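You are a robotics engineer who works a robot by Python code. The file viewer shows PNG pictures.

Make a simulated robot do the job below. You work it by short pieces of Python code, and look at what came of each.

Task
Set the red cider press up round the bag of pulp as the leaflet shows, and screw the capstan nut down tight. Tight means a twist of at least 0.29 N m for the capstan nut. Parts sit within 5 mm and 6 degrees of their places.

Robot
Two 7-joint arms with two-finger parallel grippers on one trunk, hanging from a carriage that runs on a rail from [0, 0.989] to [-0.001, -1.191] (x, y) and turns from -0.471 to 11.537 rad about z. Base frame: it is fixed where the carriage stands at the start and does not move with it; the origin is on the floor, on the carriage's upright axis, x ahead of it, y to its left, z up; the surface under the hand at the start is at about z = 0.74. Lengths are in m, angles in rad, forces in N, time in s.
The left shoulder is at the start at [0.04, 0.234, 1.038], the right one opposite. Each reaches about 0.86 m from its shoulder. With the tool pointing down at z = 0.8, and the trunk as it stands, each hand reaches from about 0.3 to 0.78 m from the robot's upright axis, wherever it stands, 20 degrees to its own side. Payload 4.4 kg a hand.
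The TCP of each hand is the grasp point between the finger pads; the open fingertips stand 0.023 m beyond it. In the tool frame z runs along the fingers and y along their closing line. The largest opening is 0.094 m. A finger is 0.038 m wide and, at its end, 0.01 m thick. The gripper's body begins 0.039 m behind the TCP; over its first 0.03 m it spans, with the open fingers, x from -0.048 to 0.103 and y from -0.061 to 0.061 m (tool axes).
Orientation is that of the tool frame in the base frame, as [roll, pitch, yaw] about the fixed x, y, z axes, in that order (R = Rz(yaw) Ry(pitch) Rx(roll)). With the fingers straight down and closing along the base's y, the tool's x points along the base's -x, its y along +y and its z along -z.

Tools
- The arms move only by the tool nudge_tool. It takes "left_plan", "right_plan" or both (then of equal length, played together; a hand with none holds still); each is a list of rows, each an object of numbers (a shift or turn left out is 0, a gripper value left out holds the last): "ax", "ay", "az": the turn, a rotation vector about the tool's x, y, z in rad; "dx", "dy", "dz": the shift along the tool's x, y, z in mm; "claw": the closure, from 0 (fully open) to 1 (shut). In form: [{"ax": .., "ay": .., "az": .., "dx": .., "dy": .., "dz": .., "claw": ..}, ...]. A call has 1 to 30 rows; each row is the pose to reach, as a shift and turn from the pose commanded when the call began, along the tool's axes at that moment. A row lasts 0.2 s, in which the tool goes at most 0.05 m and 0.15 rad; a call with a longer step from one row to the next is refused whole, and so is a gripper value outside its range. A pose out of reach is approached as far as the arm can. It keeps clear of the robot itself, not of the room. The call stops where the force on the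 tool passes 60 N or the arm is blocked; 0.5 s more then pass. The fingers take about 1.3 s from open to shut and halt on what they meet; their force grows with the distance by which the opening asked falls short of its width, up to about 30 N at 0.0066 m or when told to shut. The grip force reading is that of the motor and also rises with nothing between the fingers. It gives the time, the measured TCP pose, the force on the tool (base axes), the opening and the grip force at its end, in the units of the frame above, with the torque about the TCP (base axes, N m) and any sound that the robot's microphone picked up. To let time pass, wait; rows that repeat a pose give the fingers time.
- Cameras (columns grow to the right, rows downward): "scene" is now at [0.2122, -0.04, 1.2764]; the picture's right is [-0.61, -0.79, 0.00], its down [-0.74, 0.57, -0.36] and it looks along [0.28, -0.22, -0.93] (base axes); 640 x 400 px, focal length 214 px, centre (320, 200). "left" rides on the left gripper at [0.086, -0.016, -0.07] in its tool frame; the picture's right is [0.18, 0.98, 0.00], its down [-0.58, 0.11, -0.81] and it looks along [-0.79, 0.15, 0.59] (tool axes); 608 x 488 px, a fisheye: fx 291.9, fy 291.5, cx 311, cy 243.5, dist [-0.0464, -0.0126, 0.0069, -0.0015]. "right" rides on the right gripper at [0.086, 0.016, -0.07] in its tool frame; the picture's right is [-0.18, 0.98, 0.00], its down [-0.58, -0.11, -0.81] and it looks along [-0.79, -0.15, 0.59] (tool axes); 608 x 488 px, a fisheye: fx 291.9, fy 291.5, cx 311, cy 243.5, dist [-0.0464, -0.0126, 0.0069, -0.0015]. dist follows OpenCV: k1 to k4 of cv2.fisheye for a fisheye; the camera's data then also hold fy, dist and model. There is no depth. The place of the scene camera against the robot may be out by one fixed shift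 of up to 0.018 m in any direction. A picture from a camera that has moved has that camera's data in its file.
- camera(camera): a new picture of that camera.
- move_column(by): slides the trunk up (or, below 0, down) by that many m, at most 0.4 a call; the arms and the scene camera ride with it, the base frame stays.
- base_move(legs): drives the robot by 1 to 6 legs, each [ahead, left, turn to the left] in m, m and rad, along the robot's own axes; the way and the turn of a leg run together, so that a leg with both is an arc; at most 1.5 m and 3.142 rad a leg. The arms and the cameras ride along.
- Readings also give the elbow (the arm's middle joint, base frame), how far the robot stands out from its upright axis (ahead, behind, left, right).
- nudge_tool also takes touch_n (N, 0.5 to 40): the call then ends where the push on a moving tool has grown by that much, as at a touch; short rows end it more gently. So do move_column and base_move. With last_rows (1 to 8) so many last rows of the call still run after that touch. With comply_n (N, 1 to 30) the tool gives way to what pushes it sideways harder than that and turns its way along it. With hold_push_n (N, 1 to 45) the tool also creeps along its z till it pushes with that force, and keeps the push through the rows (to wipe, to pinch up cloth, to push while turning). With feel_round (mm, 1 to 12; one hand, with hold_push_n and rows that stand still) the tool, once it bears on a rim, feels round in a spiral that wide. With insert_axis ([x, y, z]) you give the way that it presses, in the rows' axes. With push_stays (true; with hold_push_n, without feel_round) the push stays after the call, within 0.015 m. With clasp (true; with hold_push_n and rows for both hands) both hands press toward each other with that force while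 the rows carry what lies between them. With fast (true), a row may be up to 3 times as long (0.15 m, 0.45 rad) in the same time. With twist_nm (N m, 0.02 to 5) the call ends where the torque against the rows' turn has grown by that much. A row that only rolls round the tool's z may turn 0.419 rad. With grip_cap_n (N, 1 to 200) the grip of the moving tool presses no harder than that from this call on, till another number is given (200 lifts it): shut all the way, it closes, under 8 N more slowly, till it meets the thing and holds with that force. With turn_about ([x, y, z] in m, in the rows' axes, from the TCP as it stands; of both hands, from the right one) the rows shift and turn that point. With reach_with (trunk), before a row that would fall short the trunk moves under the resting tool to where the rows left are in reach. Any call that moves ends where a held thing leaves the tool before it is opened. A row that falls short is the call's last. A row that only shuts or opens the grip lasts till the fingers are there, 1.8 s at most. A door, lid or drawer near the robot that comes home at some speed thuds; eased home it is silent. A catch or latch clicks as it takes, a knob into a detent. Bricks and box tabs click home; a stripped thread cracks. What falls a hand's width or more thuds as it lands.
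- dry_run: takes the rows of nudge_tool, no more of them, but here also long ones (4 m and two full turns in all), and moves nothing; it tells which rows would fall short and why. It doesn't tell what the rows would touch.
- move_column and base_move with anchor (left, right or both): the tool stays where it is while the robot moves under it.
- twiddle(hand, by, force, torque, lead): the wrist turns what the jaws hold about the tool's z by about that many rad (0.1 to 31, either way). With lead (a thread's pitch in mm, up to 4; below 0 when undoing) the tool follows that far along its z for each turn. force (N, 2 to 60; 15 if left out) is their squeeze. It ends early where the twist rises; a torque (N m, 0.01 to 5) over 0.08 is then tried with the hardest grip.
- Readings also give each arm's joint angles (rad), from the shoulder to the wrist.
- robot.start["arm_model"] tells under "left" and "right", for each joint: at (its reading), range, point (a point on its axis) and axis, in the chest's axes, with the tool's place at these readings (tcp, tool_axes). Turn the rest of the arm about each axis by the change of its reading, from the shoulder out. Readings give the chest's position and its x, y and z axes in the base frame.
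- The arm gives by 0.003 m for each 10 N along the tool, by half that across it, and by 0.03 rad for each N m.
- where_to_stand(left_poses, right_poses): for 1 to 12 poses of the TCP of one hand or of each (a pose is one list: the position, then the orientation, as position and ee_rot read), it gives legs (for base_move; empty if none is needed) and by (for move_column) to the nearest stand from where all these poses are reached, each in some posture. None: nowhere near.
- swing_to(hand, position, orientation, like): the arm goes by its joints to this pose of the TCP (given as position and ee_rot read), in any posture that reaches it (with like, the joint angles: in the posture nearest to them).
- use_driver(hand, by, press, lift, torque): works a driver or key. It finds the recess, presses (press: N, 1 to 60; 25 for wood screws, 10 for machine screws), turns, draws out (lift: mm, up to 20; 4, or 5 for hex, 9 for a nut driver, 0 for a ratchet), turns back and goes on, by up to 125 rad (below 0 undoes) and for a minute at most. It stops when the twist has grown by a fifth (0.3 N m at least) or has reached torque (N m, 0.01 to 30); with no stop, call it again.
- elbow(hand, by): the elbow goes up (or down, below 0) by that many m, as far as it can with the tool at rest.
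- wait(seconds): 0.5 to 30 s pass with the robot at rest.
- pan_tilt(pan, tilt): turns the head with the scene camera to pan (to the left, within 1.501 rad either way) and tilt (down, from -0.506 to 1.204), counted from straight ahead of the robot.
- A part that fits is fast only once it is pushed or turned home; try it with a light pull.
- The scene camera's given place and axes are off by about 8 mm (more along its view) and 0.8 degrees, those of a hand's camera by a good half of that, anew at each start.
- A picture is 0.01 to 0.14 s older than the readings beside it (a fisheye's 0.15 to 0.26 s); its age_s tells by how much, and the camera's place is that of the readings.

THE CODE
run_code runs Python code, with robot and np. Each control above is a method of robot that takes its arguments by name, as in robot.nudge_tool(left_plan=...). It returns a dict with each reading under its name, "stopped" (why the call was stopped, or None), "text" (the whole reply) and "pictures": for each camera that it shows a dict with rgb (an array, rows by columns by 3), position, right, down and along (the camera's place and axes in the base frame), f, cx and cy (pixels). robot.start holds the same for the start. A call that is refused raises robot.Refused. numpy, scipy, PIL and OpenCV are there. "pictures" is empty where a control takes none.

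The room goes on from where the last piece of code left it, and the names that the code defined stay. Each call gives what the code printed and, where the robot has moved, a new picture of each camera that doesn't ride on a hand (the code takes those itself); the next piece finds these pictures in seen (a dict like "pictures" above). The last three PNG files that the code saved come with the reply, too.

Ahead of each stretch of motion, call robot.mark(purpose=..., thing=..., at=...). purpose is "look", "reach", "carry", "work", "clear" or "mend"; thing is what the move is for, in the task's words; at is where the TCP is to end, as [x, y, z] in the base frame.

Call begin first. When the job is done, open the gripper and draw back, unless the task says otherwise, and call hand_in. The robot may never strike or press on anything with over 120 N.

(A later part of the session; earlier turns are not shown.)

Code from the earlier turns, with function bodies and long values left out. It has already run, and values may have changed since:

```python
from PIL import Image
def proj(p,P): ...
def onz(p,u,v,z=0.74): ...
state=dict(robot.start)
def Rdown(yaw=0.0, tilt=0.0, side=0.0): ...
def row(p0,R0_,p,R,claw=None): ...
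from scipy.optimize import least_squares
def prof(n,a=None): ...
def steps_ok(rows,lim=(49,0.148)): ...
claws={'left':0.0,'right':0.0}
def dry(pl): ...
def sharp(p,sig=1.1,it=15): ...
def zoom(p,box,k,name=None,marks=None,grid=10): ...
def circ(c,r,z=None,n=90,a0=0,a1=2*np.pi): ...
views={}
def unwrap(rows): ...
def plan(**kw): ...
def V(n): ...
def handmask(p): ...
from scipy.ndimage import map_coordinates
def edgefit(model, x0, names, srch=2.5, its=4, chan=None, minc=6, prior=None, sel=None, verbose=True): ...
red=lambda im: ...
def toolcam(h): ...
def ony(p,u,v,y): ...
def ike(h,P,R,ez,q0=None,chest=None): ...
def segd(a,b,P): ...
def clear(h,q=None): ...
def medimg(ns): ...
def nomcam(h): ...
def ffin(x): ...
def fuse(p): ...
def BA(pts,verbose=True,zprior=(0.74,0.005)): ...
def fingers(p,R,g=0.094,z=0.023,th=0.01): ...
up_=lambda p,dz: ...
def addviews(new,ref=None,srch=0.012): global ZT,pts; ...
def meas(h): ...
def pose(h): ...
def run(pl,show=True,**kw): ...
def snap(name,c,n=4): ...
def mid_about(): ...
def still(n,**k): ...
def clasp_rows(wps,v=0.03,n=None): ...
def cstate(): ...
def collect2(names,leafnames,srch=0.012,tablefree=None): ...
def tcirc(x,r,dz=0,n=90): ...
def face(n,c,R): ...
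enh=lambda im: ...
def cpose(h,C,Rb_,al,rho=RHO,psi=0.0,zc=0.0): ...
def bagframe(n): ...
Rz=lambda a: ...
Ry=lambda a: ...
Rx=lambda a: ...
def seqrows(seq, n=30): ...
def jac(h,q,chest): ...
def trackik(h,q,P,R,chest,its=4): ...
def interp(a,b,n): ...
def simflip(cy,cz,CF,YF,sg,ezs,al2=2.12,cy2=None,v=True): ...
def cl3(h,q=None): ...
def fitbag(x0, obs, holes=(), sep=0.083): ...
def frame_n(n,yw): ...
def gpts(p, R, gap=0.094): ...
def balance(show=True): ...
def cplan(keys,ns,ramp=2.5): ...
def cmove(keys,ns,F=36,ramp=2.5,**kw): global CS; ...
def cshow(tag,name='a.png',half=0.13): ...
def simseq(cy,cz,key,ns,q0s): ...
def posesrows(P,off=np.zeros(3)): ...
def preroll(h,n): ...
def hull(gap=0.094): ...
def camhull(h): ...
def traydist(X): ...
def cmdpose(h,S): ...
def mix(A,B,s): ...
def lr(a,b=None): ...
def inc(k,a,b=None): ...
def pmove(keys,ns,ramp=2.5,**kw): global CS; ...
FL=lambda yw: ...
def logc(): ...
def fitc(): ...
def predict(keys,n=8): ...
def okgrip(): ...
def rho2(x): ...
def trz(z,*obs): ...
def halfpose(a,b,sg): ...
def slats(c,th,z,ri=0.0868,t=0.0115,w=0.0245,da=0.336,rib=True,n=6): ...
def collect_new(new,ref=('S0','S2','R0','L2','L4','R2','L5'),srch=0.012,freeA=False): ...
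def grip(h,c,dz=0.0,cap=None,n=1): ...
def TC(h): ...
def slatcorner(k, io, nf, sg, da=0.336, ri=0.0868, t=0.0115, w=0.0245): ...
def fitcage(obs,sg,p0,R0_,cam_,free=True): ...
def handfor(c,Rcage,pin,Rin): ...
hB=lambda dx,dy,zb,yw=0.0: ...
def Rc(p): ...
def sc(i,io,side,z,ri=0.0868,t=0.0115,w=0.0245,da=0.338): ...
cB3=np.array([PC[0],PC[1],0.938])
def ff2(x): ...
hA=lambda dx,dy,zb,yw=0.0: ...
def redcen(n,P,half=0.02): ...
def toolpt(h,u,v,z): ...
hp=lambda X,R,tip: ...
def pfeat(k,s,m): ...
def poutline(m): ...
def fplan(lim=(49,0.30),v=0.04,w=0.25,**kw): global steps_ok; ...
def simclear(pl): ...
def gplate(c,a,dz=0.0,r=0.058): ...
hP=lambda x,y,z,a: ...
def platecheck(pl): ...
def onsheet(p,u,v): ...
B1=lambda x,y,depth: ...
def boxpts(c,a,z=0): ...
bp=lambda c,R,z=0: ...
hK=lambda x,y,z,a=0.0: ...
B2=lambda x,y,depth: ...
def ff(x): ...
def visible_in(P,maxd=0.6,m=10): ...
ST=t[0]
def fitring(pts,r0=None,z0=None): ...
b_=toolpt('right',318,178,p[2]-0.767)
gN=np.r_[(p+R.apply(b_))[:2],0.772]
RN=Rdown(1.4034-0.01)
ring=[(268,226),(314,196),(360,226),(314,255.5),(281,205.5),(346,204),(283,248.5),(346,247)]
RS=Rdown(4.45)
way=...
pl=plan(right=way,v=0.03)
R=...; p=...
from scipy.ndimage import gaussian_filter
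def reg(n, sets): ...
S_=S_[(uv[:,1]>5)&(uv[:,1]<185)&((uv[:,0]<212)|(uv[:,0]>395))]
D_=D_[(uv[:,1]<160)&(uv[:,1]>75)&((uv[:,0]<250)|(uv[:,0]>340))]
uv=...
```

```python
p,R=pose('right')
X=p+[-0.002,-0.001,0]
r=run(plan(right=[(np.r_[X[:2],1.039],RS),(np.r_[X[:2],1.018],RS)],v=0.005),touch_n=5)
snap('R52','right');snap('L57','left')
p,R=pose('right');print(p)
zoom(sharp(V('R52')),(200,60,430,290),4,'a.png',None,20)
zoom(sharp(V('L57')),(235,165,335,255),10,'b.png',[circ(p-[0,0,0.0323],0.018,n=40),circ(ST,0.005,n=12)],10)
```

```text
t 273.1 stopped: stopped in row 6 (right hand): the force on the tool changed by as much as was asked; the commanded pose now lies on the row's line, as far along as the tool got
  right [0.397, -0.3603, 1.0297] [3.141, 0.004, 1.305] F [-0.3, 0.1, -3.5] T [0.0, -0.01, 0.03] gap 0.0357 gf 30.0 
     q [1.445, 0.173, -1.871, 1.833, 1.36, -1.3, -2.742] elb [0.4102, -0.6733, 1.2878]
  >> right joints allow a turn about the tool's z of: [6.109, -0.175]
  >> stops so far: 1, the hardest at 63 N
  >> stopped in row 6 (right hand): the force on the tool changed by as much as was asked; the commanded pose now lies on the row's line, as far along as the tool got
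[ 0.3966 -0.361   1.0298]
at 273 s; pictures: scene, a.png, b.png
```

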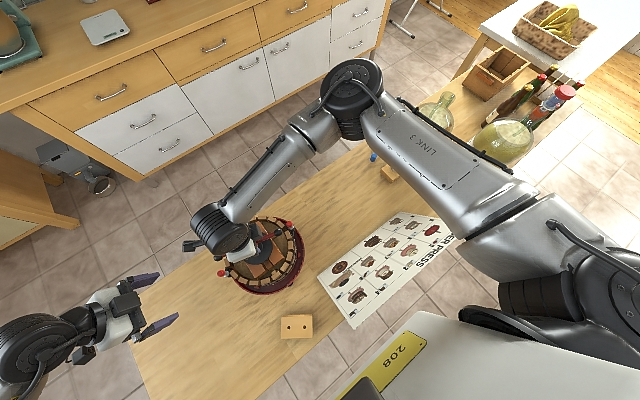

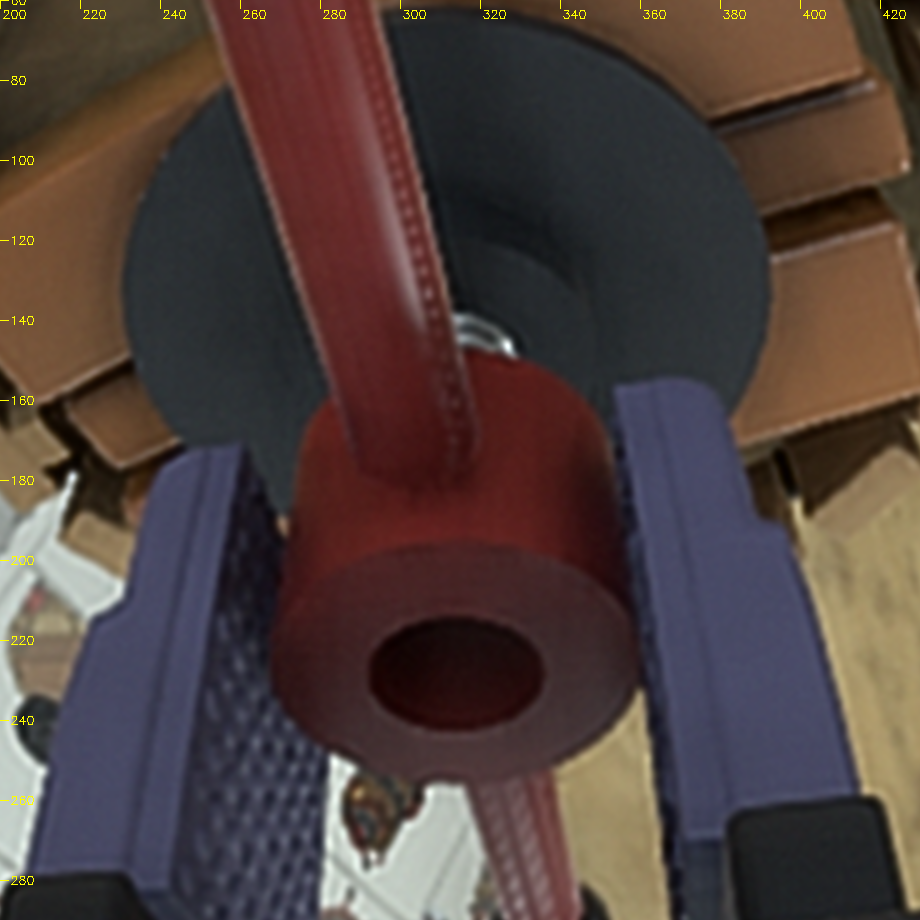

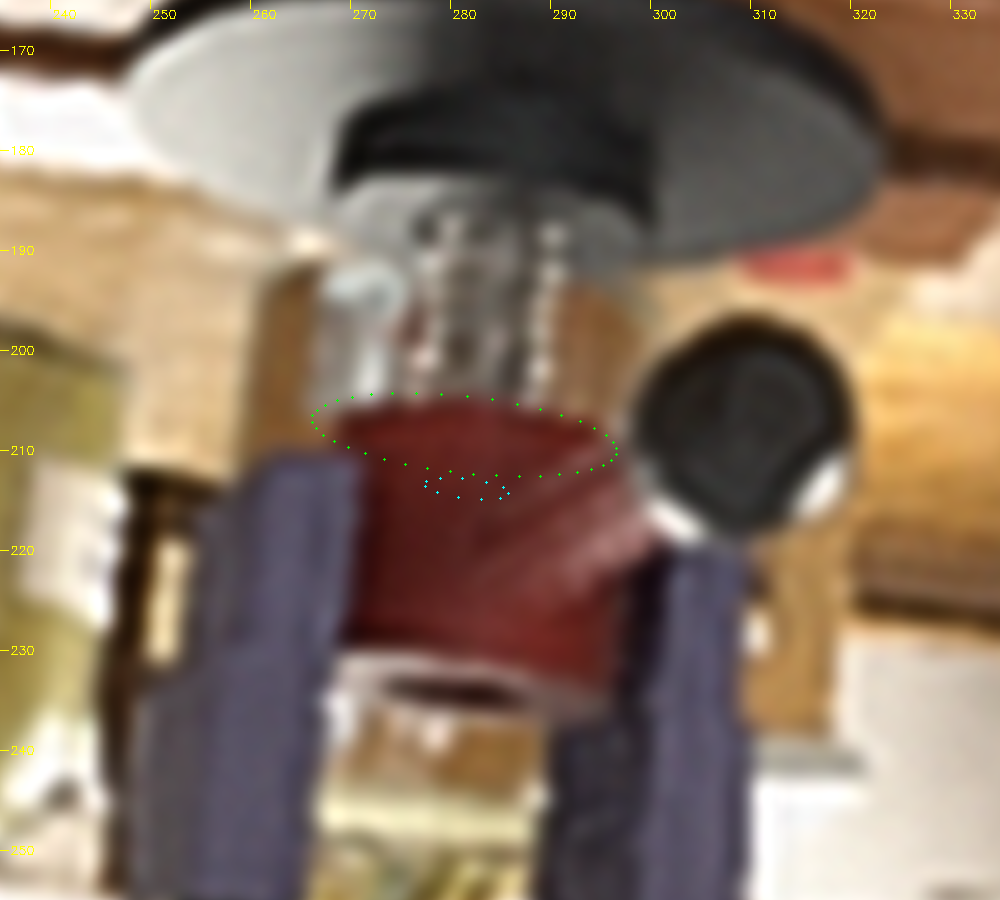

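```python
robot.mark(purpose='work',thing='capstan nut',at=[ST[0],ST[1],1.026])
az=prof(17)*5.9
rows=[dict(dx=0.,dy=0.,dz=0.,ax=0.,ay=0.,az=float(a)) for a in az]
print(np.diff(np.r_[0,az]).max())
z_start=meas('right')[0][2]
r=run({'right_plan':rows},hold_push_n=4,twist_nm=0.2)
print(r['text'])
snap('R53','right');snap('L58','left')
p,R=pose('right');print(p,z_start)
zoom(sharp(V('R53')),(200,60,430,290),4,'a.png',None,20)
Image.fromarray(np.hstack([zoom(sharp(V(n)),(245,165,325,255),7,None,None,10) for n in('L57','L58')])).save('b.png')
```

```text
0.39124668435013277
t 277.3 stopped: None
  right [0.3979, -0.3622, 1.0182] [-3.14, 0.006, 1.684] F [-1.5, -2.7, 0.6] T [0.06, -0.02, 0.02] gap 0.0357 gf 29.7 
     q [0.696, 0.098, -1.066, 1.819, 0.721, -2.014, 2.737] elb [0.2912, -0.6444, 1.0638]
  >> right joints allow a turn about the tool's z of: [0.175, -6.109]
  >> stops so far: 1, the hardest at 63 N
time: 277.3
left_position: [0.4036, -0.1387, 1.0608]
left_ee_rot: [-3.14, 0.499, 1.568]
left_ft_force: [-0.4, 0.0, 0.3]
left_ft_torque: [-0.03, 0.0, 0.0]
left_finger_gap: 0.0939
left_grasp_force: 0.1
left_joint angles: [0.576, 1.112, -0.798, 2.103, -1.632, 1.264, 2.34]
left_elbow: [0.1593, 0.1576, 1.1979]
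right_position: [0.3979, -0.3622, 1.0182]
right_ee_rot: [-3.14, 0.006, 1.684]
right_ft_force: [-1.5, -2.7, 0.6]
right_ft_torque: [0.06, -0.02, 0.02]
right_finger_gap: 0.0357
right_grasp_force: 29.7
right_joint angles: [0.696, 0.098, -1.066, 1.819, 0.721, -2.014, 2.737]
right_elbow: [0.2912, -0.6444, 1.0638]
right joints allow a turn about the tool's z of: [0.175, -6.109]
trunk travel left (down, up): [-0.479, 0.291]
robot x, y, heading: [0.0, -0.4008, -0.002]
stands out: [0.464, 0.094, 0.642, 0.316]
chest position: [-0.0004, -0.4017, 1.3417]
chest axes: [[1.0, -0.0038, -0.0003], [0.0038, 1.0, -0.0001], [0.0003, 0.0001, 1.0]]
head pan, tilt: [-0.654, 1.204]
stops so far: 1, the hardest at 63 N
[ 0.3972 -0.3625  1.0184] 1.0297677783922574
at 277 s; pictures: scene, a.png, b.png
```

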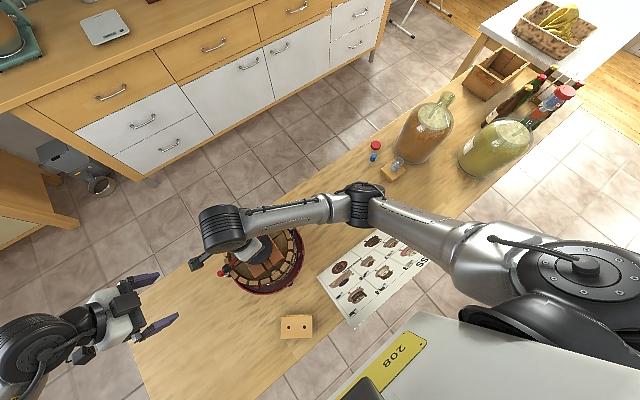

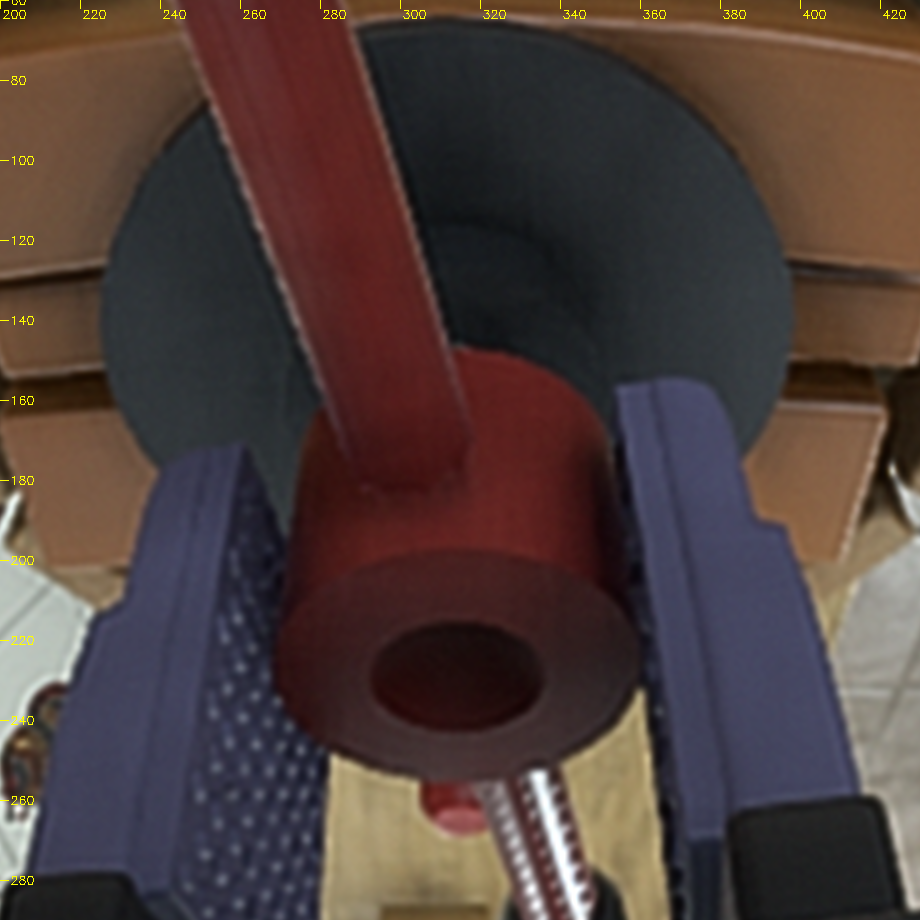

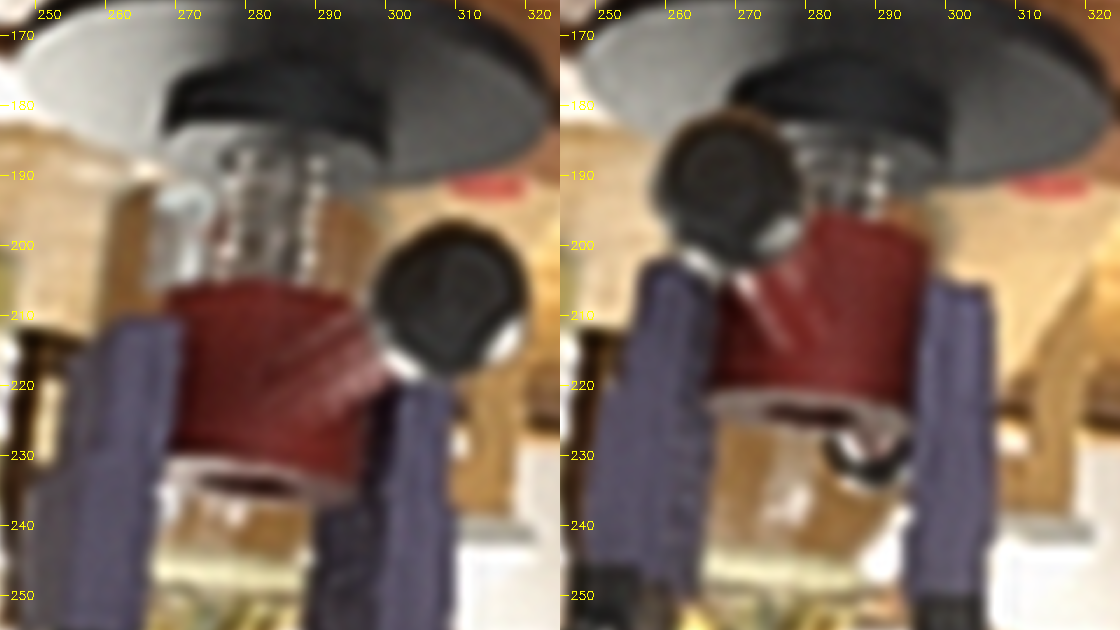

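```python
def regrip_rows(back,lift=18.,down=0.,dx=0.,dy=0.):
    Z=dict(dx=0.,dy=0.,ax=0.,ay=0.)
    rows=[dict(Z,dz=0.,az=0.,claw=0.47),dict(Z,dz=-lift*0.6,az=0.),dict(Z,dz=-lift,az=-0.05)]
    n=int(np.ceil((back-0.1)/0.36))+1
    rows+=[dict(Z,dz=-lift,az=float(-0.05-(back-0.1)*s_)) for s_ in prof(n,1.5)]
    rows+=[dict(Z,dz=-lift*0.5,az=-back,dx=dx/2,dy=dy/2),dict(Z,dz=down,az=-back,dx=dx,dy=dy)]
    return rows
rows=regrip_rows(5.92)
print(len(rows),np.abs(np.diff([b['az'] for b in rows])).max())
print(robot.dry_run(right_plan=rows)['text'])
robot.mark(purpose='work',thing='capstan nut',at=[ST[0],ST[1],1.018])
r=run({'right_plan':rows});claws['right']=0.47
print(cl3('right'))
snap('R54','right');snap('L59','left')
p,R=pose('right');print(p)
zoom(sharp(V('R54')),(200,60,430,290),4,'a.png',[circ(p+R.apply([0,-0.0006,0.004]),0.0183,n=40)],20)
Image.fromarray(np.hstack([zoom(sharp(V(n)),(245,165,325,255),7,None,None,10) for n in('L58','L59')])).save('b.png')
```

```text
23 0.3410156250000007
every row is in reach
t 283.2 stopped: None
  right [0.3975, -0.3616, 1.0183] [3.139, 0.0, 1.323] F [0.2, 0.7, -0.4] T [0.01, 0.0, 0.0] gap 0.0497 gf 0.2 
     q [1.471, 0.157, -1.932, 1.824, 1.37, -1.236, -2.749] elb [0.4103, -0.6668, 1.2943]
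  >> right joints allow a turn about the tool's z of: [6.109, -0.175]
  >> stops so far: 1, the hardest at 63 N
[0.18  0.331 0.551]
[ 0.397  -0.362   1.0183]
at 283 s; pictures: scene, a.png, b.png
```

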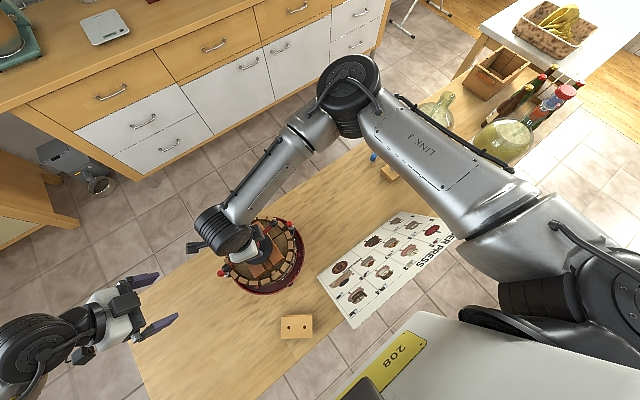

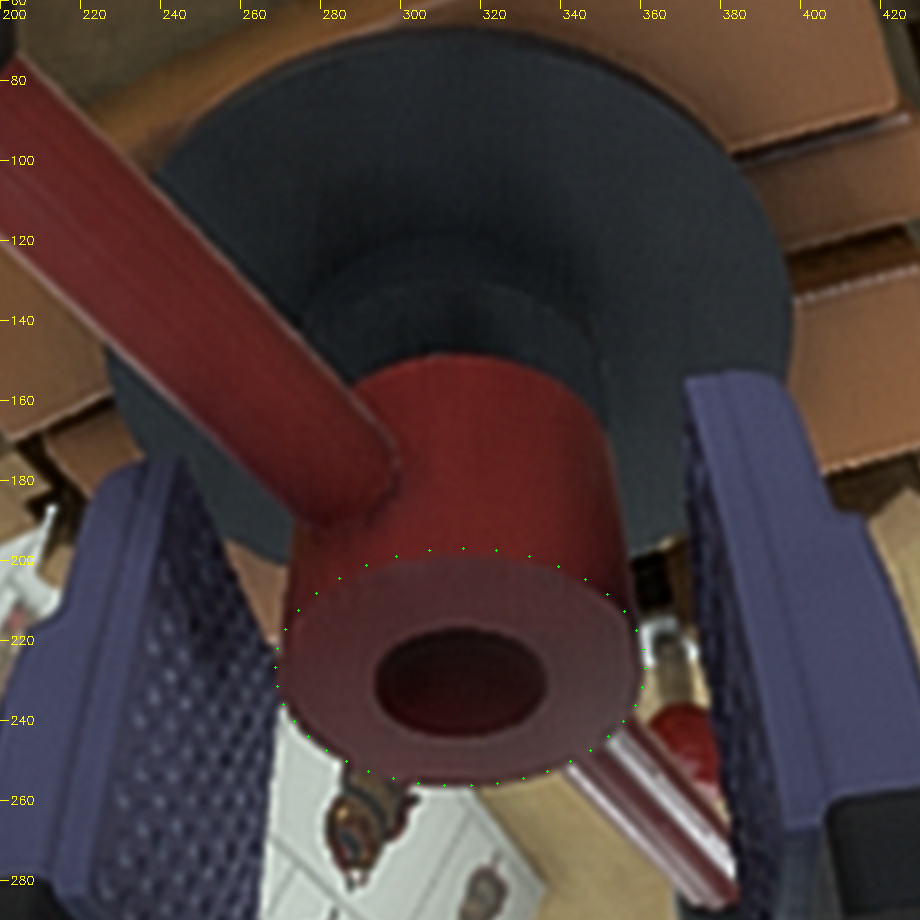

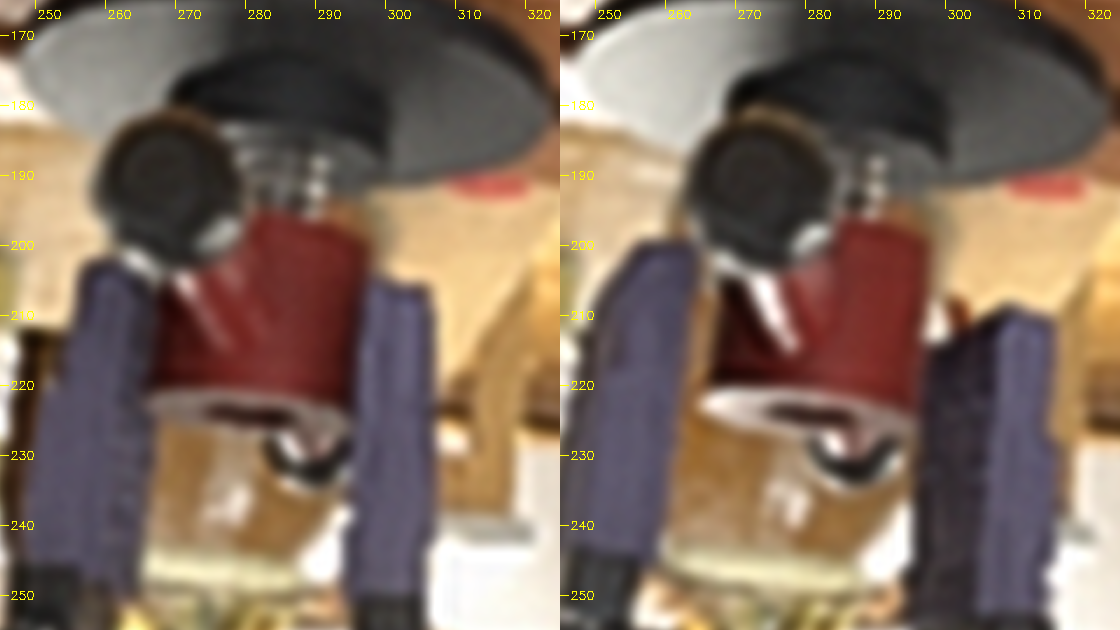

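```python
r=grip('right',1.0)
z0=meas('right')[0][2]
az=prof(9)*3.0
r=run({'right_plan':[dict(dx=0.,dy=0.,dz=0.,ax=0.,ay=0.,az=float(a)) for a in az]},hold_push_n=4,twist_nm=0.15)
z1=meas('right')[0][2];print(z0,z1,(z0-z1)/3.0*2*np.pi)
snap('R55','right');snap('L60','left')
Image.fromarray(np.hstack([zoom(sharp(V(n)),(245,165,325,255),7,None,None,10) for n in('L59','L60')])).save('b.png')
zoom(sharp(V('R55')),(200,60,430,290),3,'a.png',None,20)
```

```text
t 283.9 stopped: None
  right [0.3976, -0.3618, 1.0178] [3.138, 0.002, 1.324] F [-0.3, 0.6, -0.7] T [0.0, -0.02, -0.02] gap 0.0353 gf 30.1 
     q [1.471, 0.157, -1.932, 1.822, 1.368, -1.236, -2.751] elb [0.4103, -0.6668, 1.2943]
  >> right joints allow a turn about the tool's z of: [6.109, -0.175]
  >> stops so far: 1, the hardest at 63 N
Traceback (most recent call last):
  File "code141", line 4, in <module>
    r=run({'right_plan':[dict(dx=0.,dy=0.,dz=0.,ax=0.,ay=0.,az=float(a)) for a in az]},hold_push_n=4,twist_nm=0.15)
  File "code26", line 13, in run
    r=_run(pl,show,**kw)
  File "code7", line 46, in run
    r=upd(robot.nudge_tool(**{h:x[:k] for h,x in pl.items()},**kw))
          ~~~~~~~~~~~~~~~~^^^^^^^^^^^^^^^^^^^^^^^^^^^^^^^^^^^^^^^^
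Refused: row 3 steps farther than a row can; nothing moved
at 284 s; pictures: scene
```

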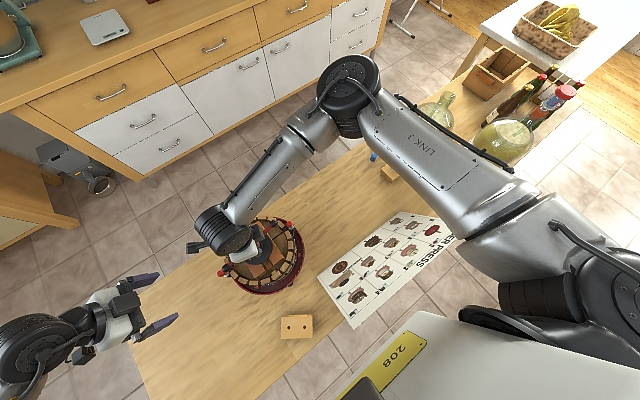

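```python
az=prof(11)*3.0;print(np.diff(np.r_[0,az]).max())
r=run({'right_plan':[dict(dx=0.,dy=0.,dz=0.,ax=0.,ay=0.,az=float(a)) for a in az]},hold_push_n=4,twist_nm=0.15)
z1=meas('right')[0][2];print(z0,z1,(z0-z1)/3.0*2*np.pi)
snap('R55','right');snap('L60','left')
Image.fromarray(np.hstack([zoom(sharp(V(n)),(245,165,325,255),7,None,None,10) for n in('L59','L60')])).save('b.png')
zoom(sharp(V('R55')),(200,60,430,290),3,'a.png',None,20)
```

```text
0.3303964757709257
t 286.6 stopped: None
  right [0.3986, -0.36, 1.0169] [3.141, -0.002, -1.675] F [1.5, 2.3, 2.1] T [-0.07, 0.06, 0.06] gap 0.0353 gf 30.0 
     q [1.194, 0.213, -1.628, 1.817, 1.18, -1.531, 0.154] elb [0.3824, -0.6853, 1.2061]
  >> right joints allow a turn about the tool's z of: [3.142, -3.142]
  >> stops so far: 1, the hardest at 63 N
1.0180052583886674 1.0168645463852295 0.0023891016332414777
at 287 s; pictures: scene, b.png, a.png
```

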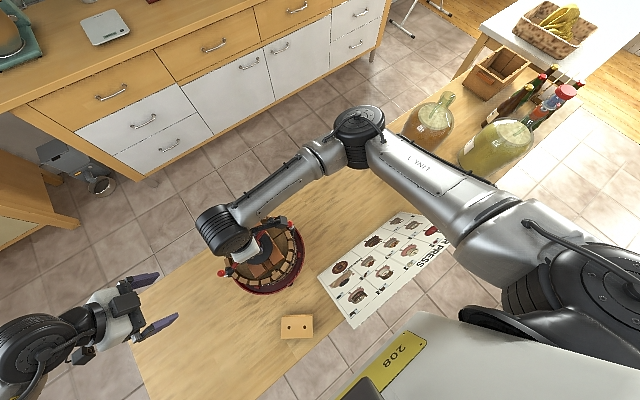

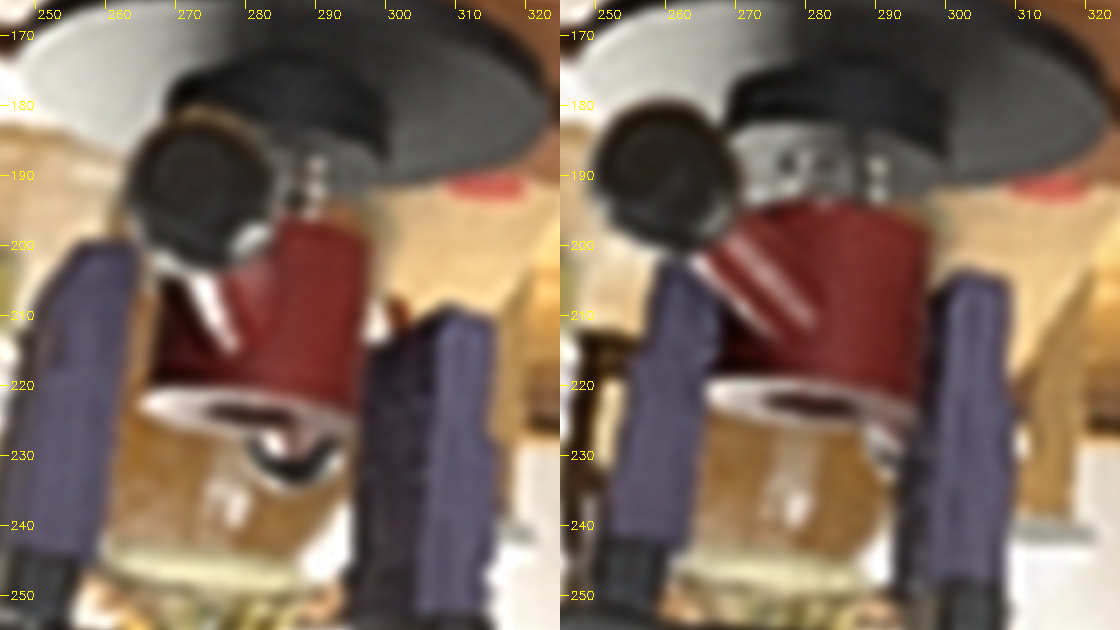

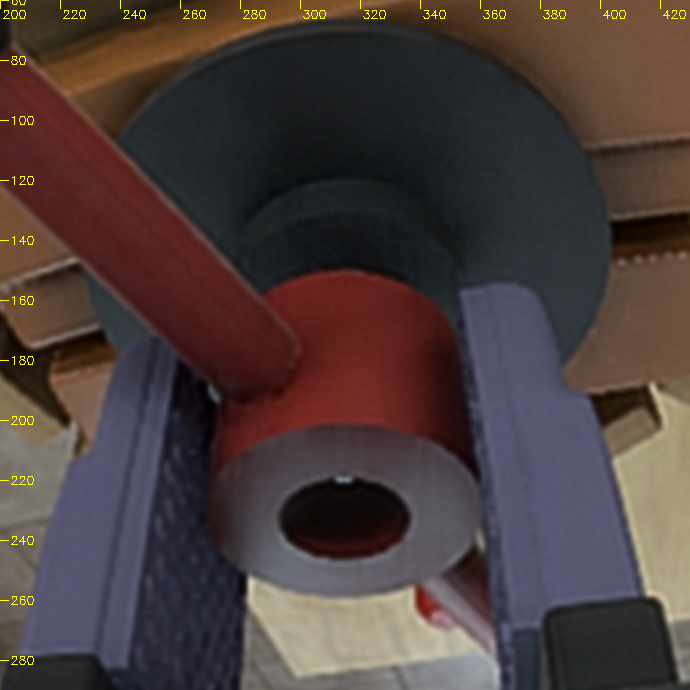

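```python
def turn(a,step=0.36,**kw):
    n=int(np.ceil(a/step))+2
    while np.diff(np.r_[0,prof(n)*a]).max()>max(step,0.0)+0.04: n+=1
    return run({'right_plan':[dict(dx=0.,dy=0.,dz=0.,ax=0.,ay=0.,az=float(x)) for x in prof(n)*a]},**kw)
r=turn(2.92,hold_push_n=3,twist_nm=0.15)
snap('R56','right');snap('L61','left')
p,R=pose('right');print(p,np.array(state['right_ft_force']))
Image.fromarray(np.hstack([zoom(sharp(V(n)),(245,165,325,255),7,None,None,10) for n in('L60','L61')])).save('b.png')
zoom(sharp(V('R56')),(200,60,430,290),3,'a.png',None,20)
```

```text
t 289.2 stopped: None
  right [0.3977, -0.3612, 1.0132] [3.141, 0.005, 1.681] F [0.4, 0.1, 2.8] T [0.07, -0.02, 0.05] gap 0.0353 gf 30.4 
     q [0.747, 0.129, -1.134, 1.815, 0.782, -1.955, 2.794] elb [0.3046, -0.6591, 1.0747]
  >> right joints allow a turn about the tool's z of: [0.175, -6.109]
  >> stops so far: 1, the hardest at 63 N
[ 0.3972 -0.362   1.0132] [0.4 0.1 2.8]
at 289 s; pictures: scene, b.png, a.png
```

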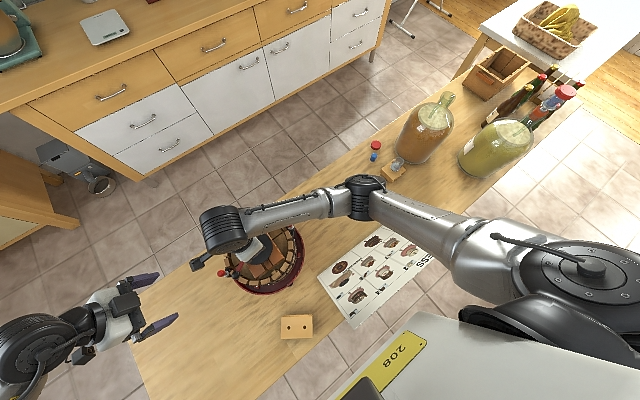

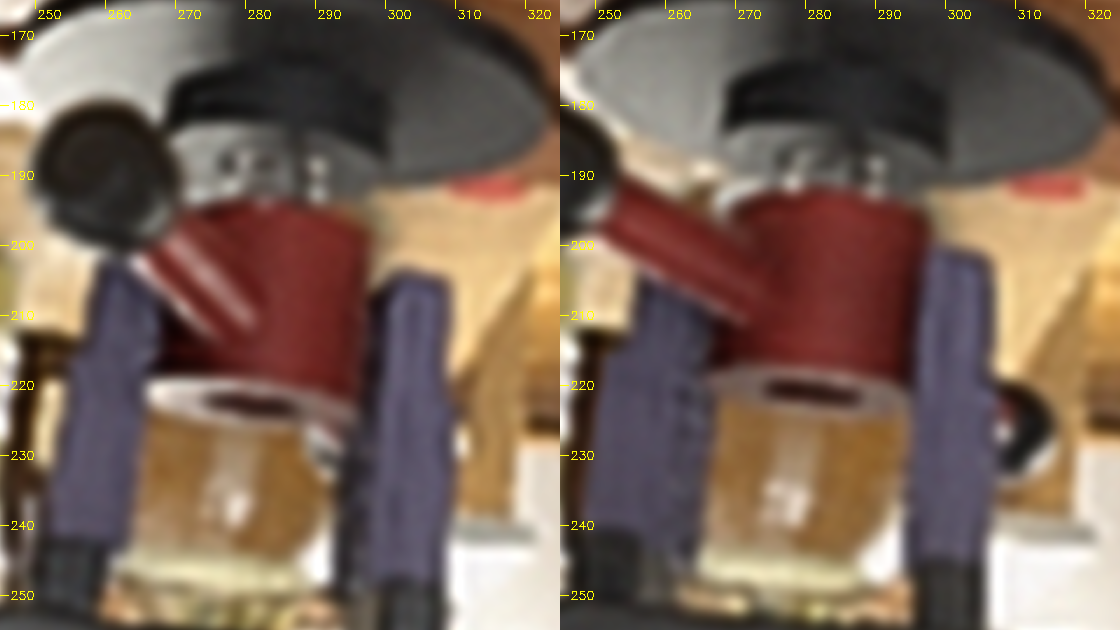

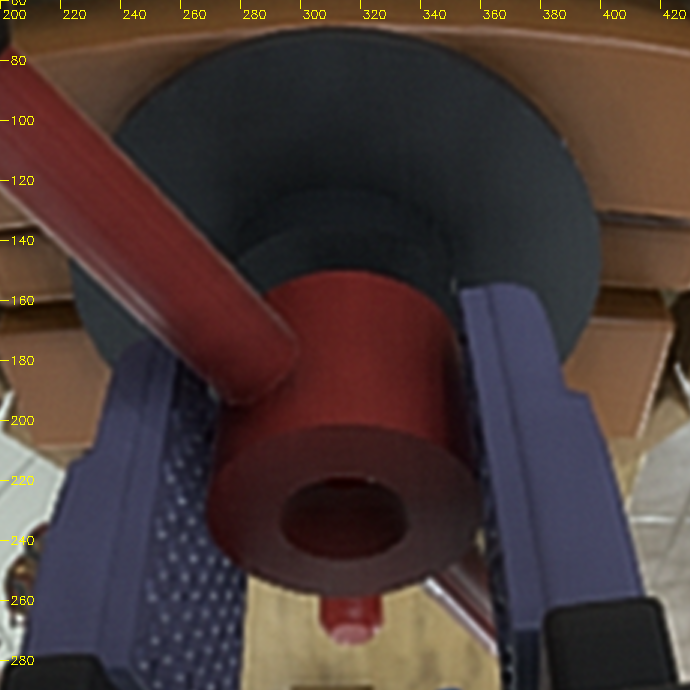

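```python
snap('S42','scene')
AX=np.array([0.3976,-0.3617])
p,R=pose('right')
zb=p[2]-0.0035-0.0113
zoom(V('S42'),(205,205,305,295),9,'c.png',[np.array([np.r_[AX,zb]+s_*0.0807*np.array([np.cos(-1.095),np.sin(-1.095),0]) for s_ in(1,-1)])],10)
bb=[np.r_[AX,zb]+s_*0.0807*np.array([np.cos(-1.095),np.sin(-1.095),0]) for s_ in(1,-1)]
zoom(sharp(V('L61')),(215,160,345,255),7,'b.png',[np.array(bb)],10)
yaw0=(R*Rdown(0).inv()).as_rotvec()[2];print('yaw',yaw0,zb)
```

```text
yaw -1.4600905336946746 0.9984266098183082
at 289 s; pictures: c.png, b.png
```

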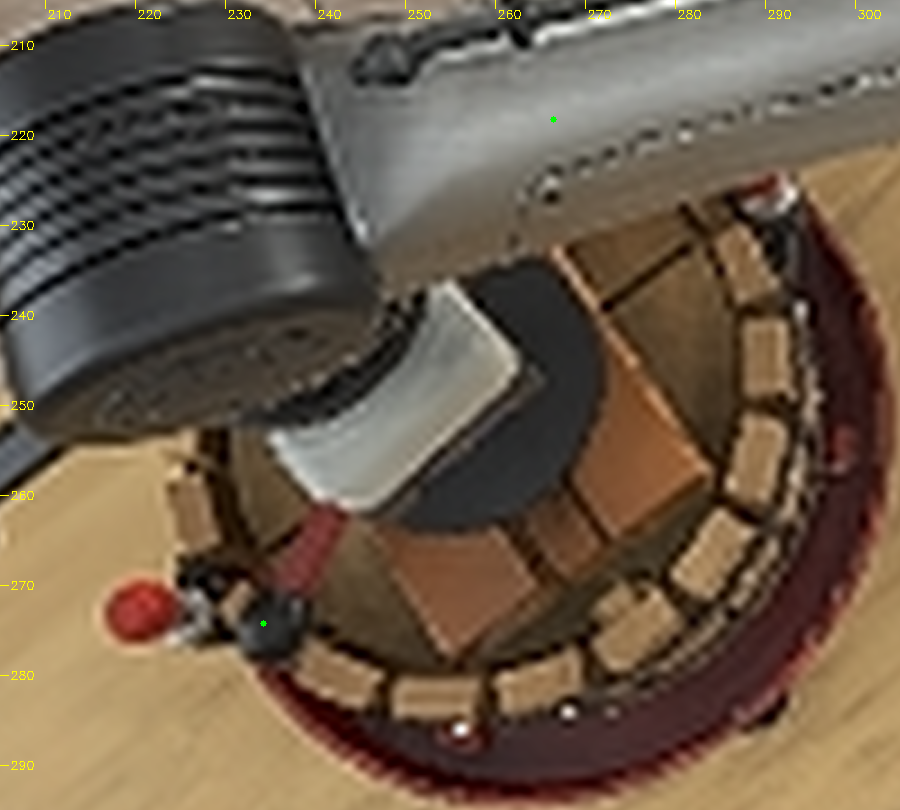

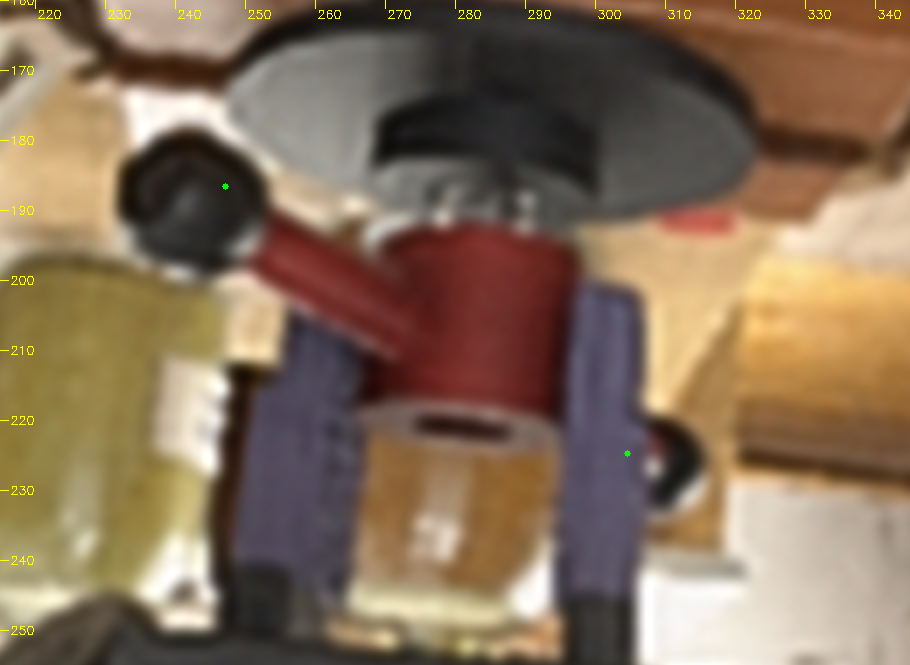

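```python
RCK=0.047;ZC=1.006;beta=-1.04
ph0=beta+0.95;ph1=beta-13.35+0.36
cpos=lambda ph,z,r_=RCK:np.array([AX[0]+r_*np.cos(ph),AX[1]+r_*np.sin(ph),z])
def rows_from(poses,claw=None):
    p0,R0=pose('right')
    return unwrap([row(p0,R0,P,Rdown(y),(claw[i] if claw else None)) for i,(P,y) in enumerate(poses)])
p,R=pose('right');zt=p[2]+0.026
A=[(p,yaw0),(p+[0,0,0.013],yaw0),(p+[0,0,0.026],yaw0+0.06),(cpos(ph0,zt,0.018),yaw0+0.17),(cpos(ph0,zt,0.038),yaw0+0.30),(cpos(ph0,zt),yaw0+0.42)]
rA=rows_from(A,[0.47,0.47,0.47,1,1,1]);rA.append(dict(rA[-1]))
print(steps_ok(rA),robot.dry_run(right_plan=rA)['text'])
robot.mark(purpose='work',thing='capstan nut',at=list(cpos(ph0,ZC)))
r=run({'right_plan':rA})
if state['right_finger_gap']<0.006 and not r['stopped']:
    phm=ph0-7.2;y1=yaw0+0.42;ym=y1+2.85
    S=prof(20)
    B=[(cpos(ph0,ZC+0.018),y1+0.06),(cpos(ph0-0.03,ZC+0.002),y1+0.17)]+[(cpos(ph0-0.03+(phm-ph0+0.03)*s_,ZC),y1+0.17+(ym-y1-0.17)*(i+1)/20) for i,s_ in enumerate(S)]
    rB=rows_from(B);print(steps_ok(rB),robot.dry_run(right_plan=rB)['text'])
    r=run({'right_plan':rB})
    snap('R57','right');snap('L62','left');snap('S43','scene')
    Image.fromarray(np.hstack([zoom(sharp(V(n)),(215,160,355,255),4.5,None,None,10) for n in('L61','L62')])).save('b.png')
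    zoom(sharp(V('R57')),(100,0,520,290),2.4,'a.png',None,20)
    zoom(V('S43'),(205,205,305,295),8,'c.png',None,10)
```

```text
True every row is in reach
t 290.9 stopped: None
  right [0.4435, -0.3653, 1.0397] [-3.138, -0.001, 2.114] F [0.1, -0.6, -1.1] T [-0.02, -0.01, -0.01] gap 0.0 gf 22.4 
     q [0.97, 0.173, -1.251, 1.709, 0.998, -1.817, 2.395] elb [0.3531, -0.6727, 1.1371]
  >> right joints allow a turn about the tool's z of: [0.698, -5.585]
  >> stops so far: 1, the hardest at 63 N
True every row is in reach
t 296.3 stopped: None
  right [0.4237, -0.4009, 1.0058] [-3.136, 0.002, -1.33] F [0.8, 0.3, 0.2] T [-0.02, -0.05, 0.03] gap 0.0 gf 22.1 
     q [1.257, 0.304, -1.703, 1.812, 1.216, -1.428, -0.262] elb [0.383, -0.7225, 1.2213]
  >> right joints allow a turn about the tool's z of: [3.665, -2.793]
  >> stops so far: 1, the hardest at 63 N
at 296 s; pictures: scene, b.png, a.png, c.png
```

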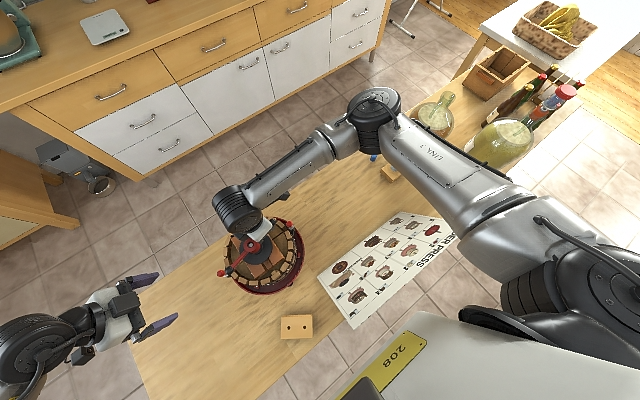

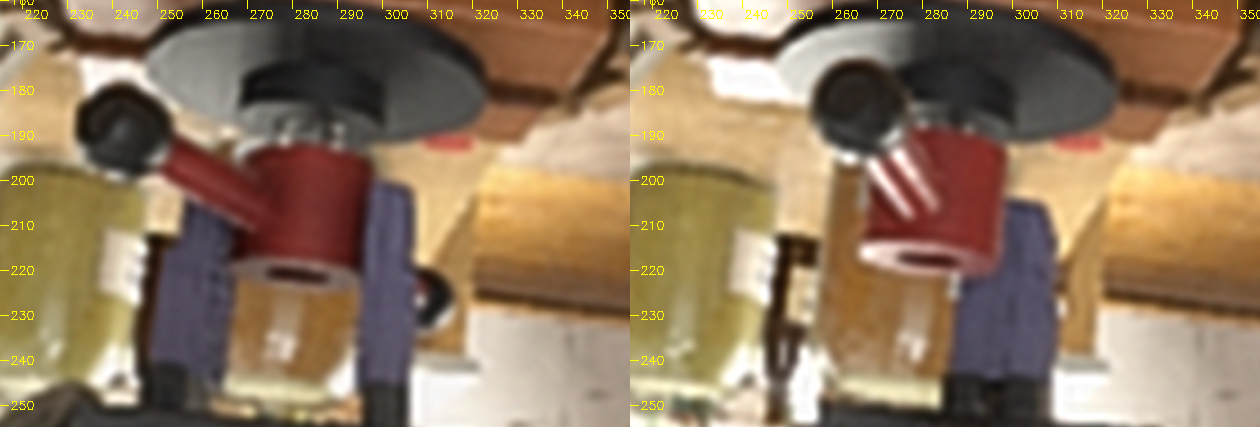

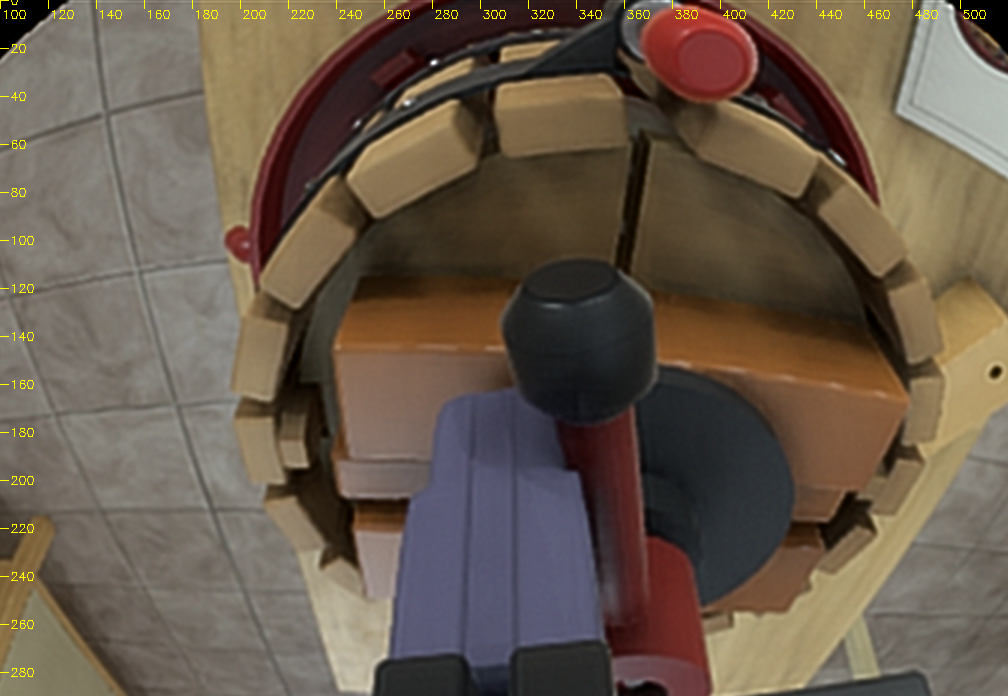

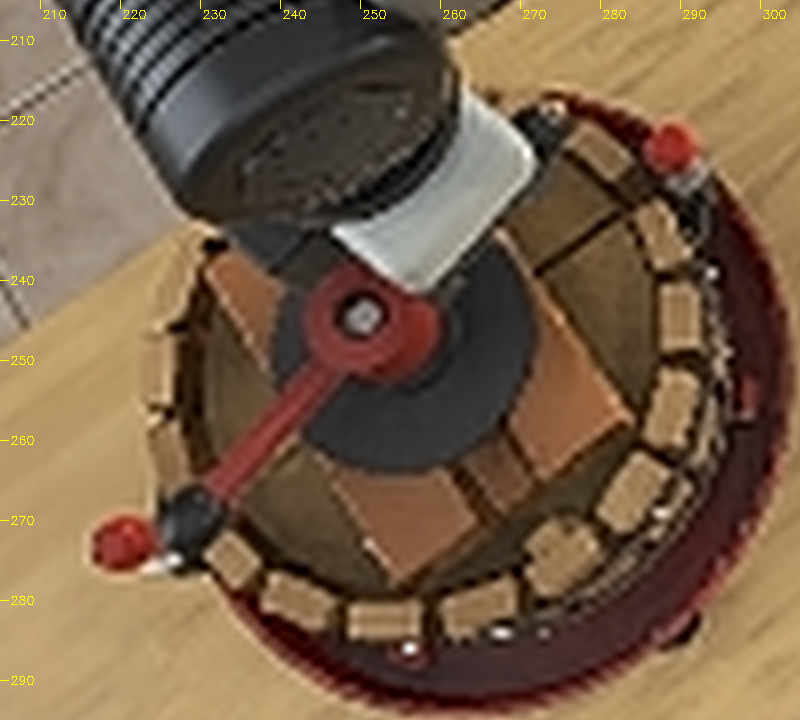

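```python
bnow=onz(V('S43'),228.7,270.3,0.996);print(np.arctan2(bnow[1]-AX[1],bnow[0]-AX[0])-np.pi,phm+2*np.pi)
S=prof(19);ye=4.45-0.15
C=[(cpos(phm+(ph1-phm)*s_,ZC),ym+(ye-ym)*(i+1)/19) for i,s_ in enumerate(S)]
zt=1.006+0.027
C+=[(cpos(ph1+0.08,ZC+0.012),ye+0.06),(cpos(ph1+0.1,zt,0.044),ye+0.11),(cpos(ph1+0.1,zt+0.002,0.024),ye+0.15),(cpos(ph1,zt+0.002,0.006),4.45),(cpos(ph1,zt+0.002,0.0),4.45)]
cl=[1]*19+[1,1,0.47,0.47,0.47]
rC=rows_from(C,cl);print(steps_ok(rC),robot.dry_run(right_plan=rC)['text'])
r=run({'right_plan':rC})
snap('R58','right');snap('L63','left');snap('S44','scene')
Image.fromarray(np.hstack([zoom(sharp(V(n)),(245,165,325,235),7,None,None,10) for n in('L62','L63')])).save('b.png')
p,R=pose('right');print(p)
zoom(sharp(V('R58')),(190,40,440,290),3.6,'a.png',[circ([AX[0],AX[1],1.001],0.0183,n=40)],20)
```

```text
-1.3228837309187278 -1.0068146928204138
True every row is in reach
t 301.5 stopped: None
  right [0.3988, -0.3603, 1.0336] [-3.14, 0.002, 1.304] F [0.7, -0.2, 0.4] T [-0.03, 0.03, 0.01] gap 0.0497 gf 0.2 
     q [1.484, 0.161, -1.904, 1.831, 1.393, -1.264, -2.738] elb [0.4108, -0.6706, 1.2993]
  >> right joints allow a turn about the tool's z of: [6.109, -0.175]
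  >> stops so far: 1, the hardest at 63 N
[ 0.398  -0.3612  1.0344]
at 302 s; pictures: scene, b.png, a.png
```

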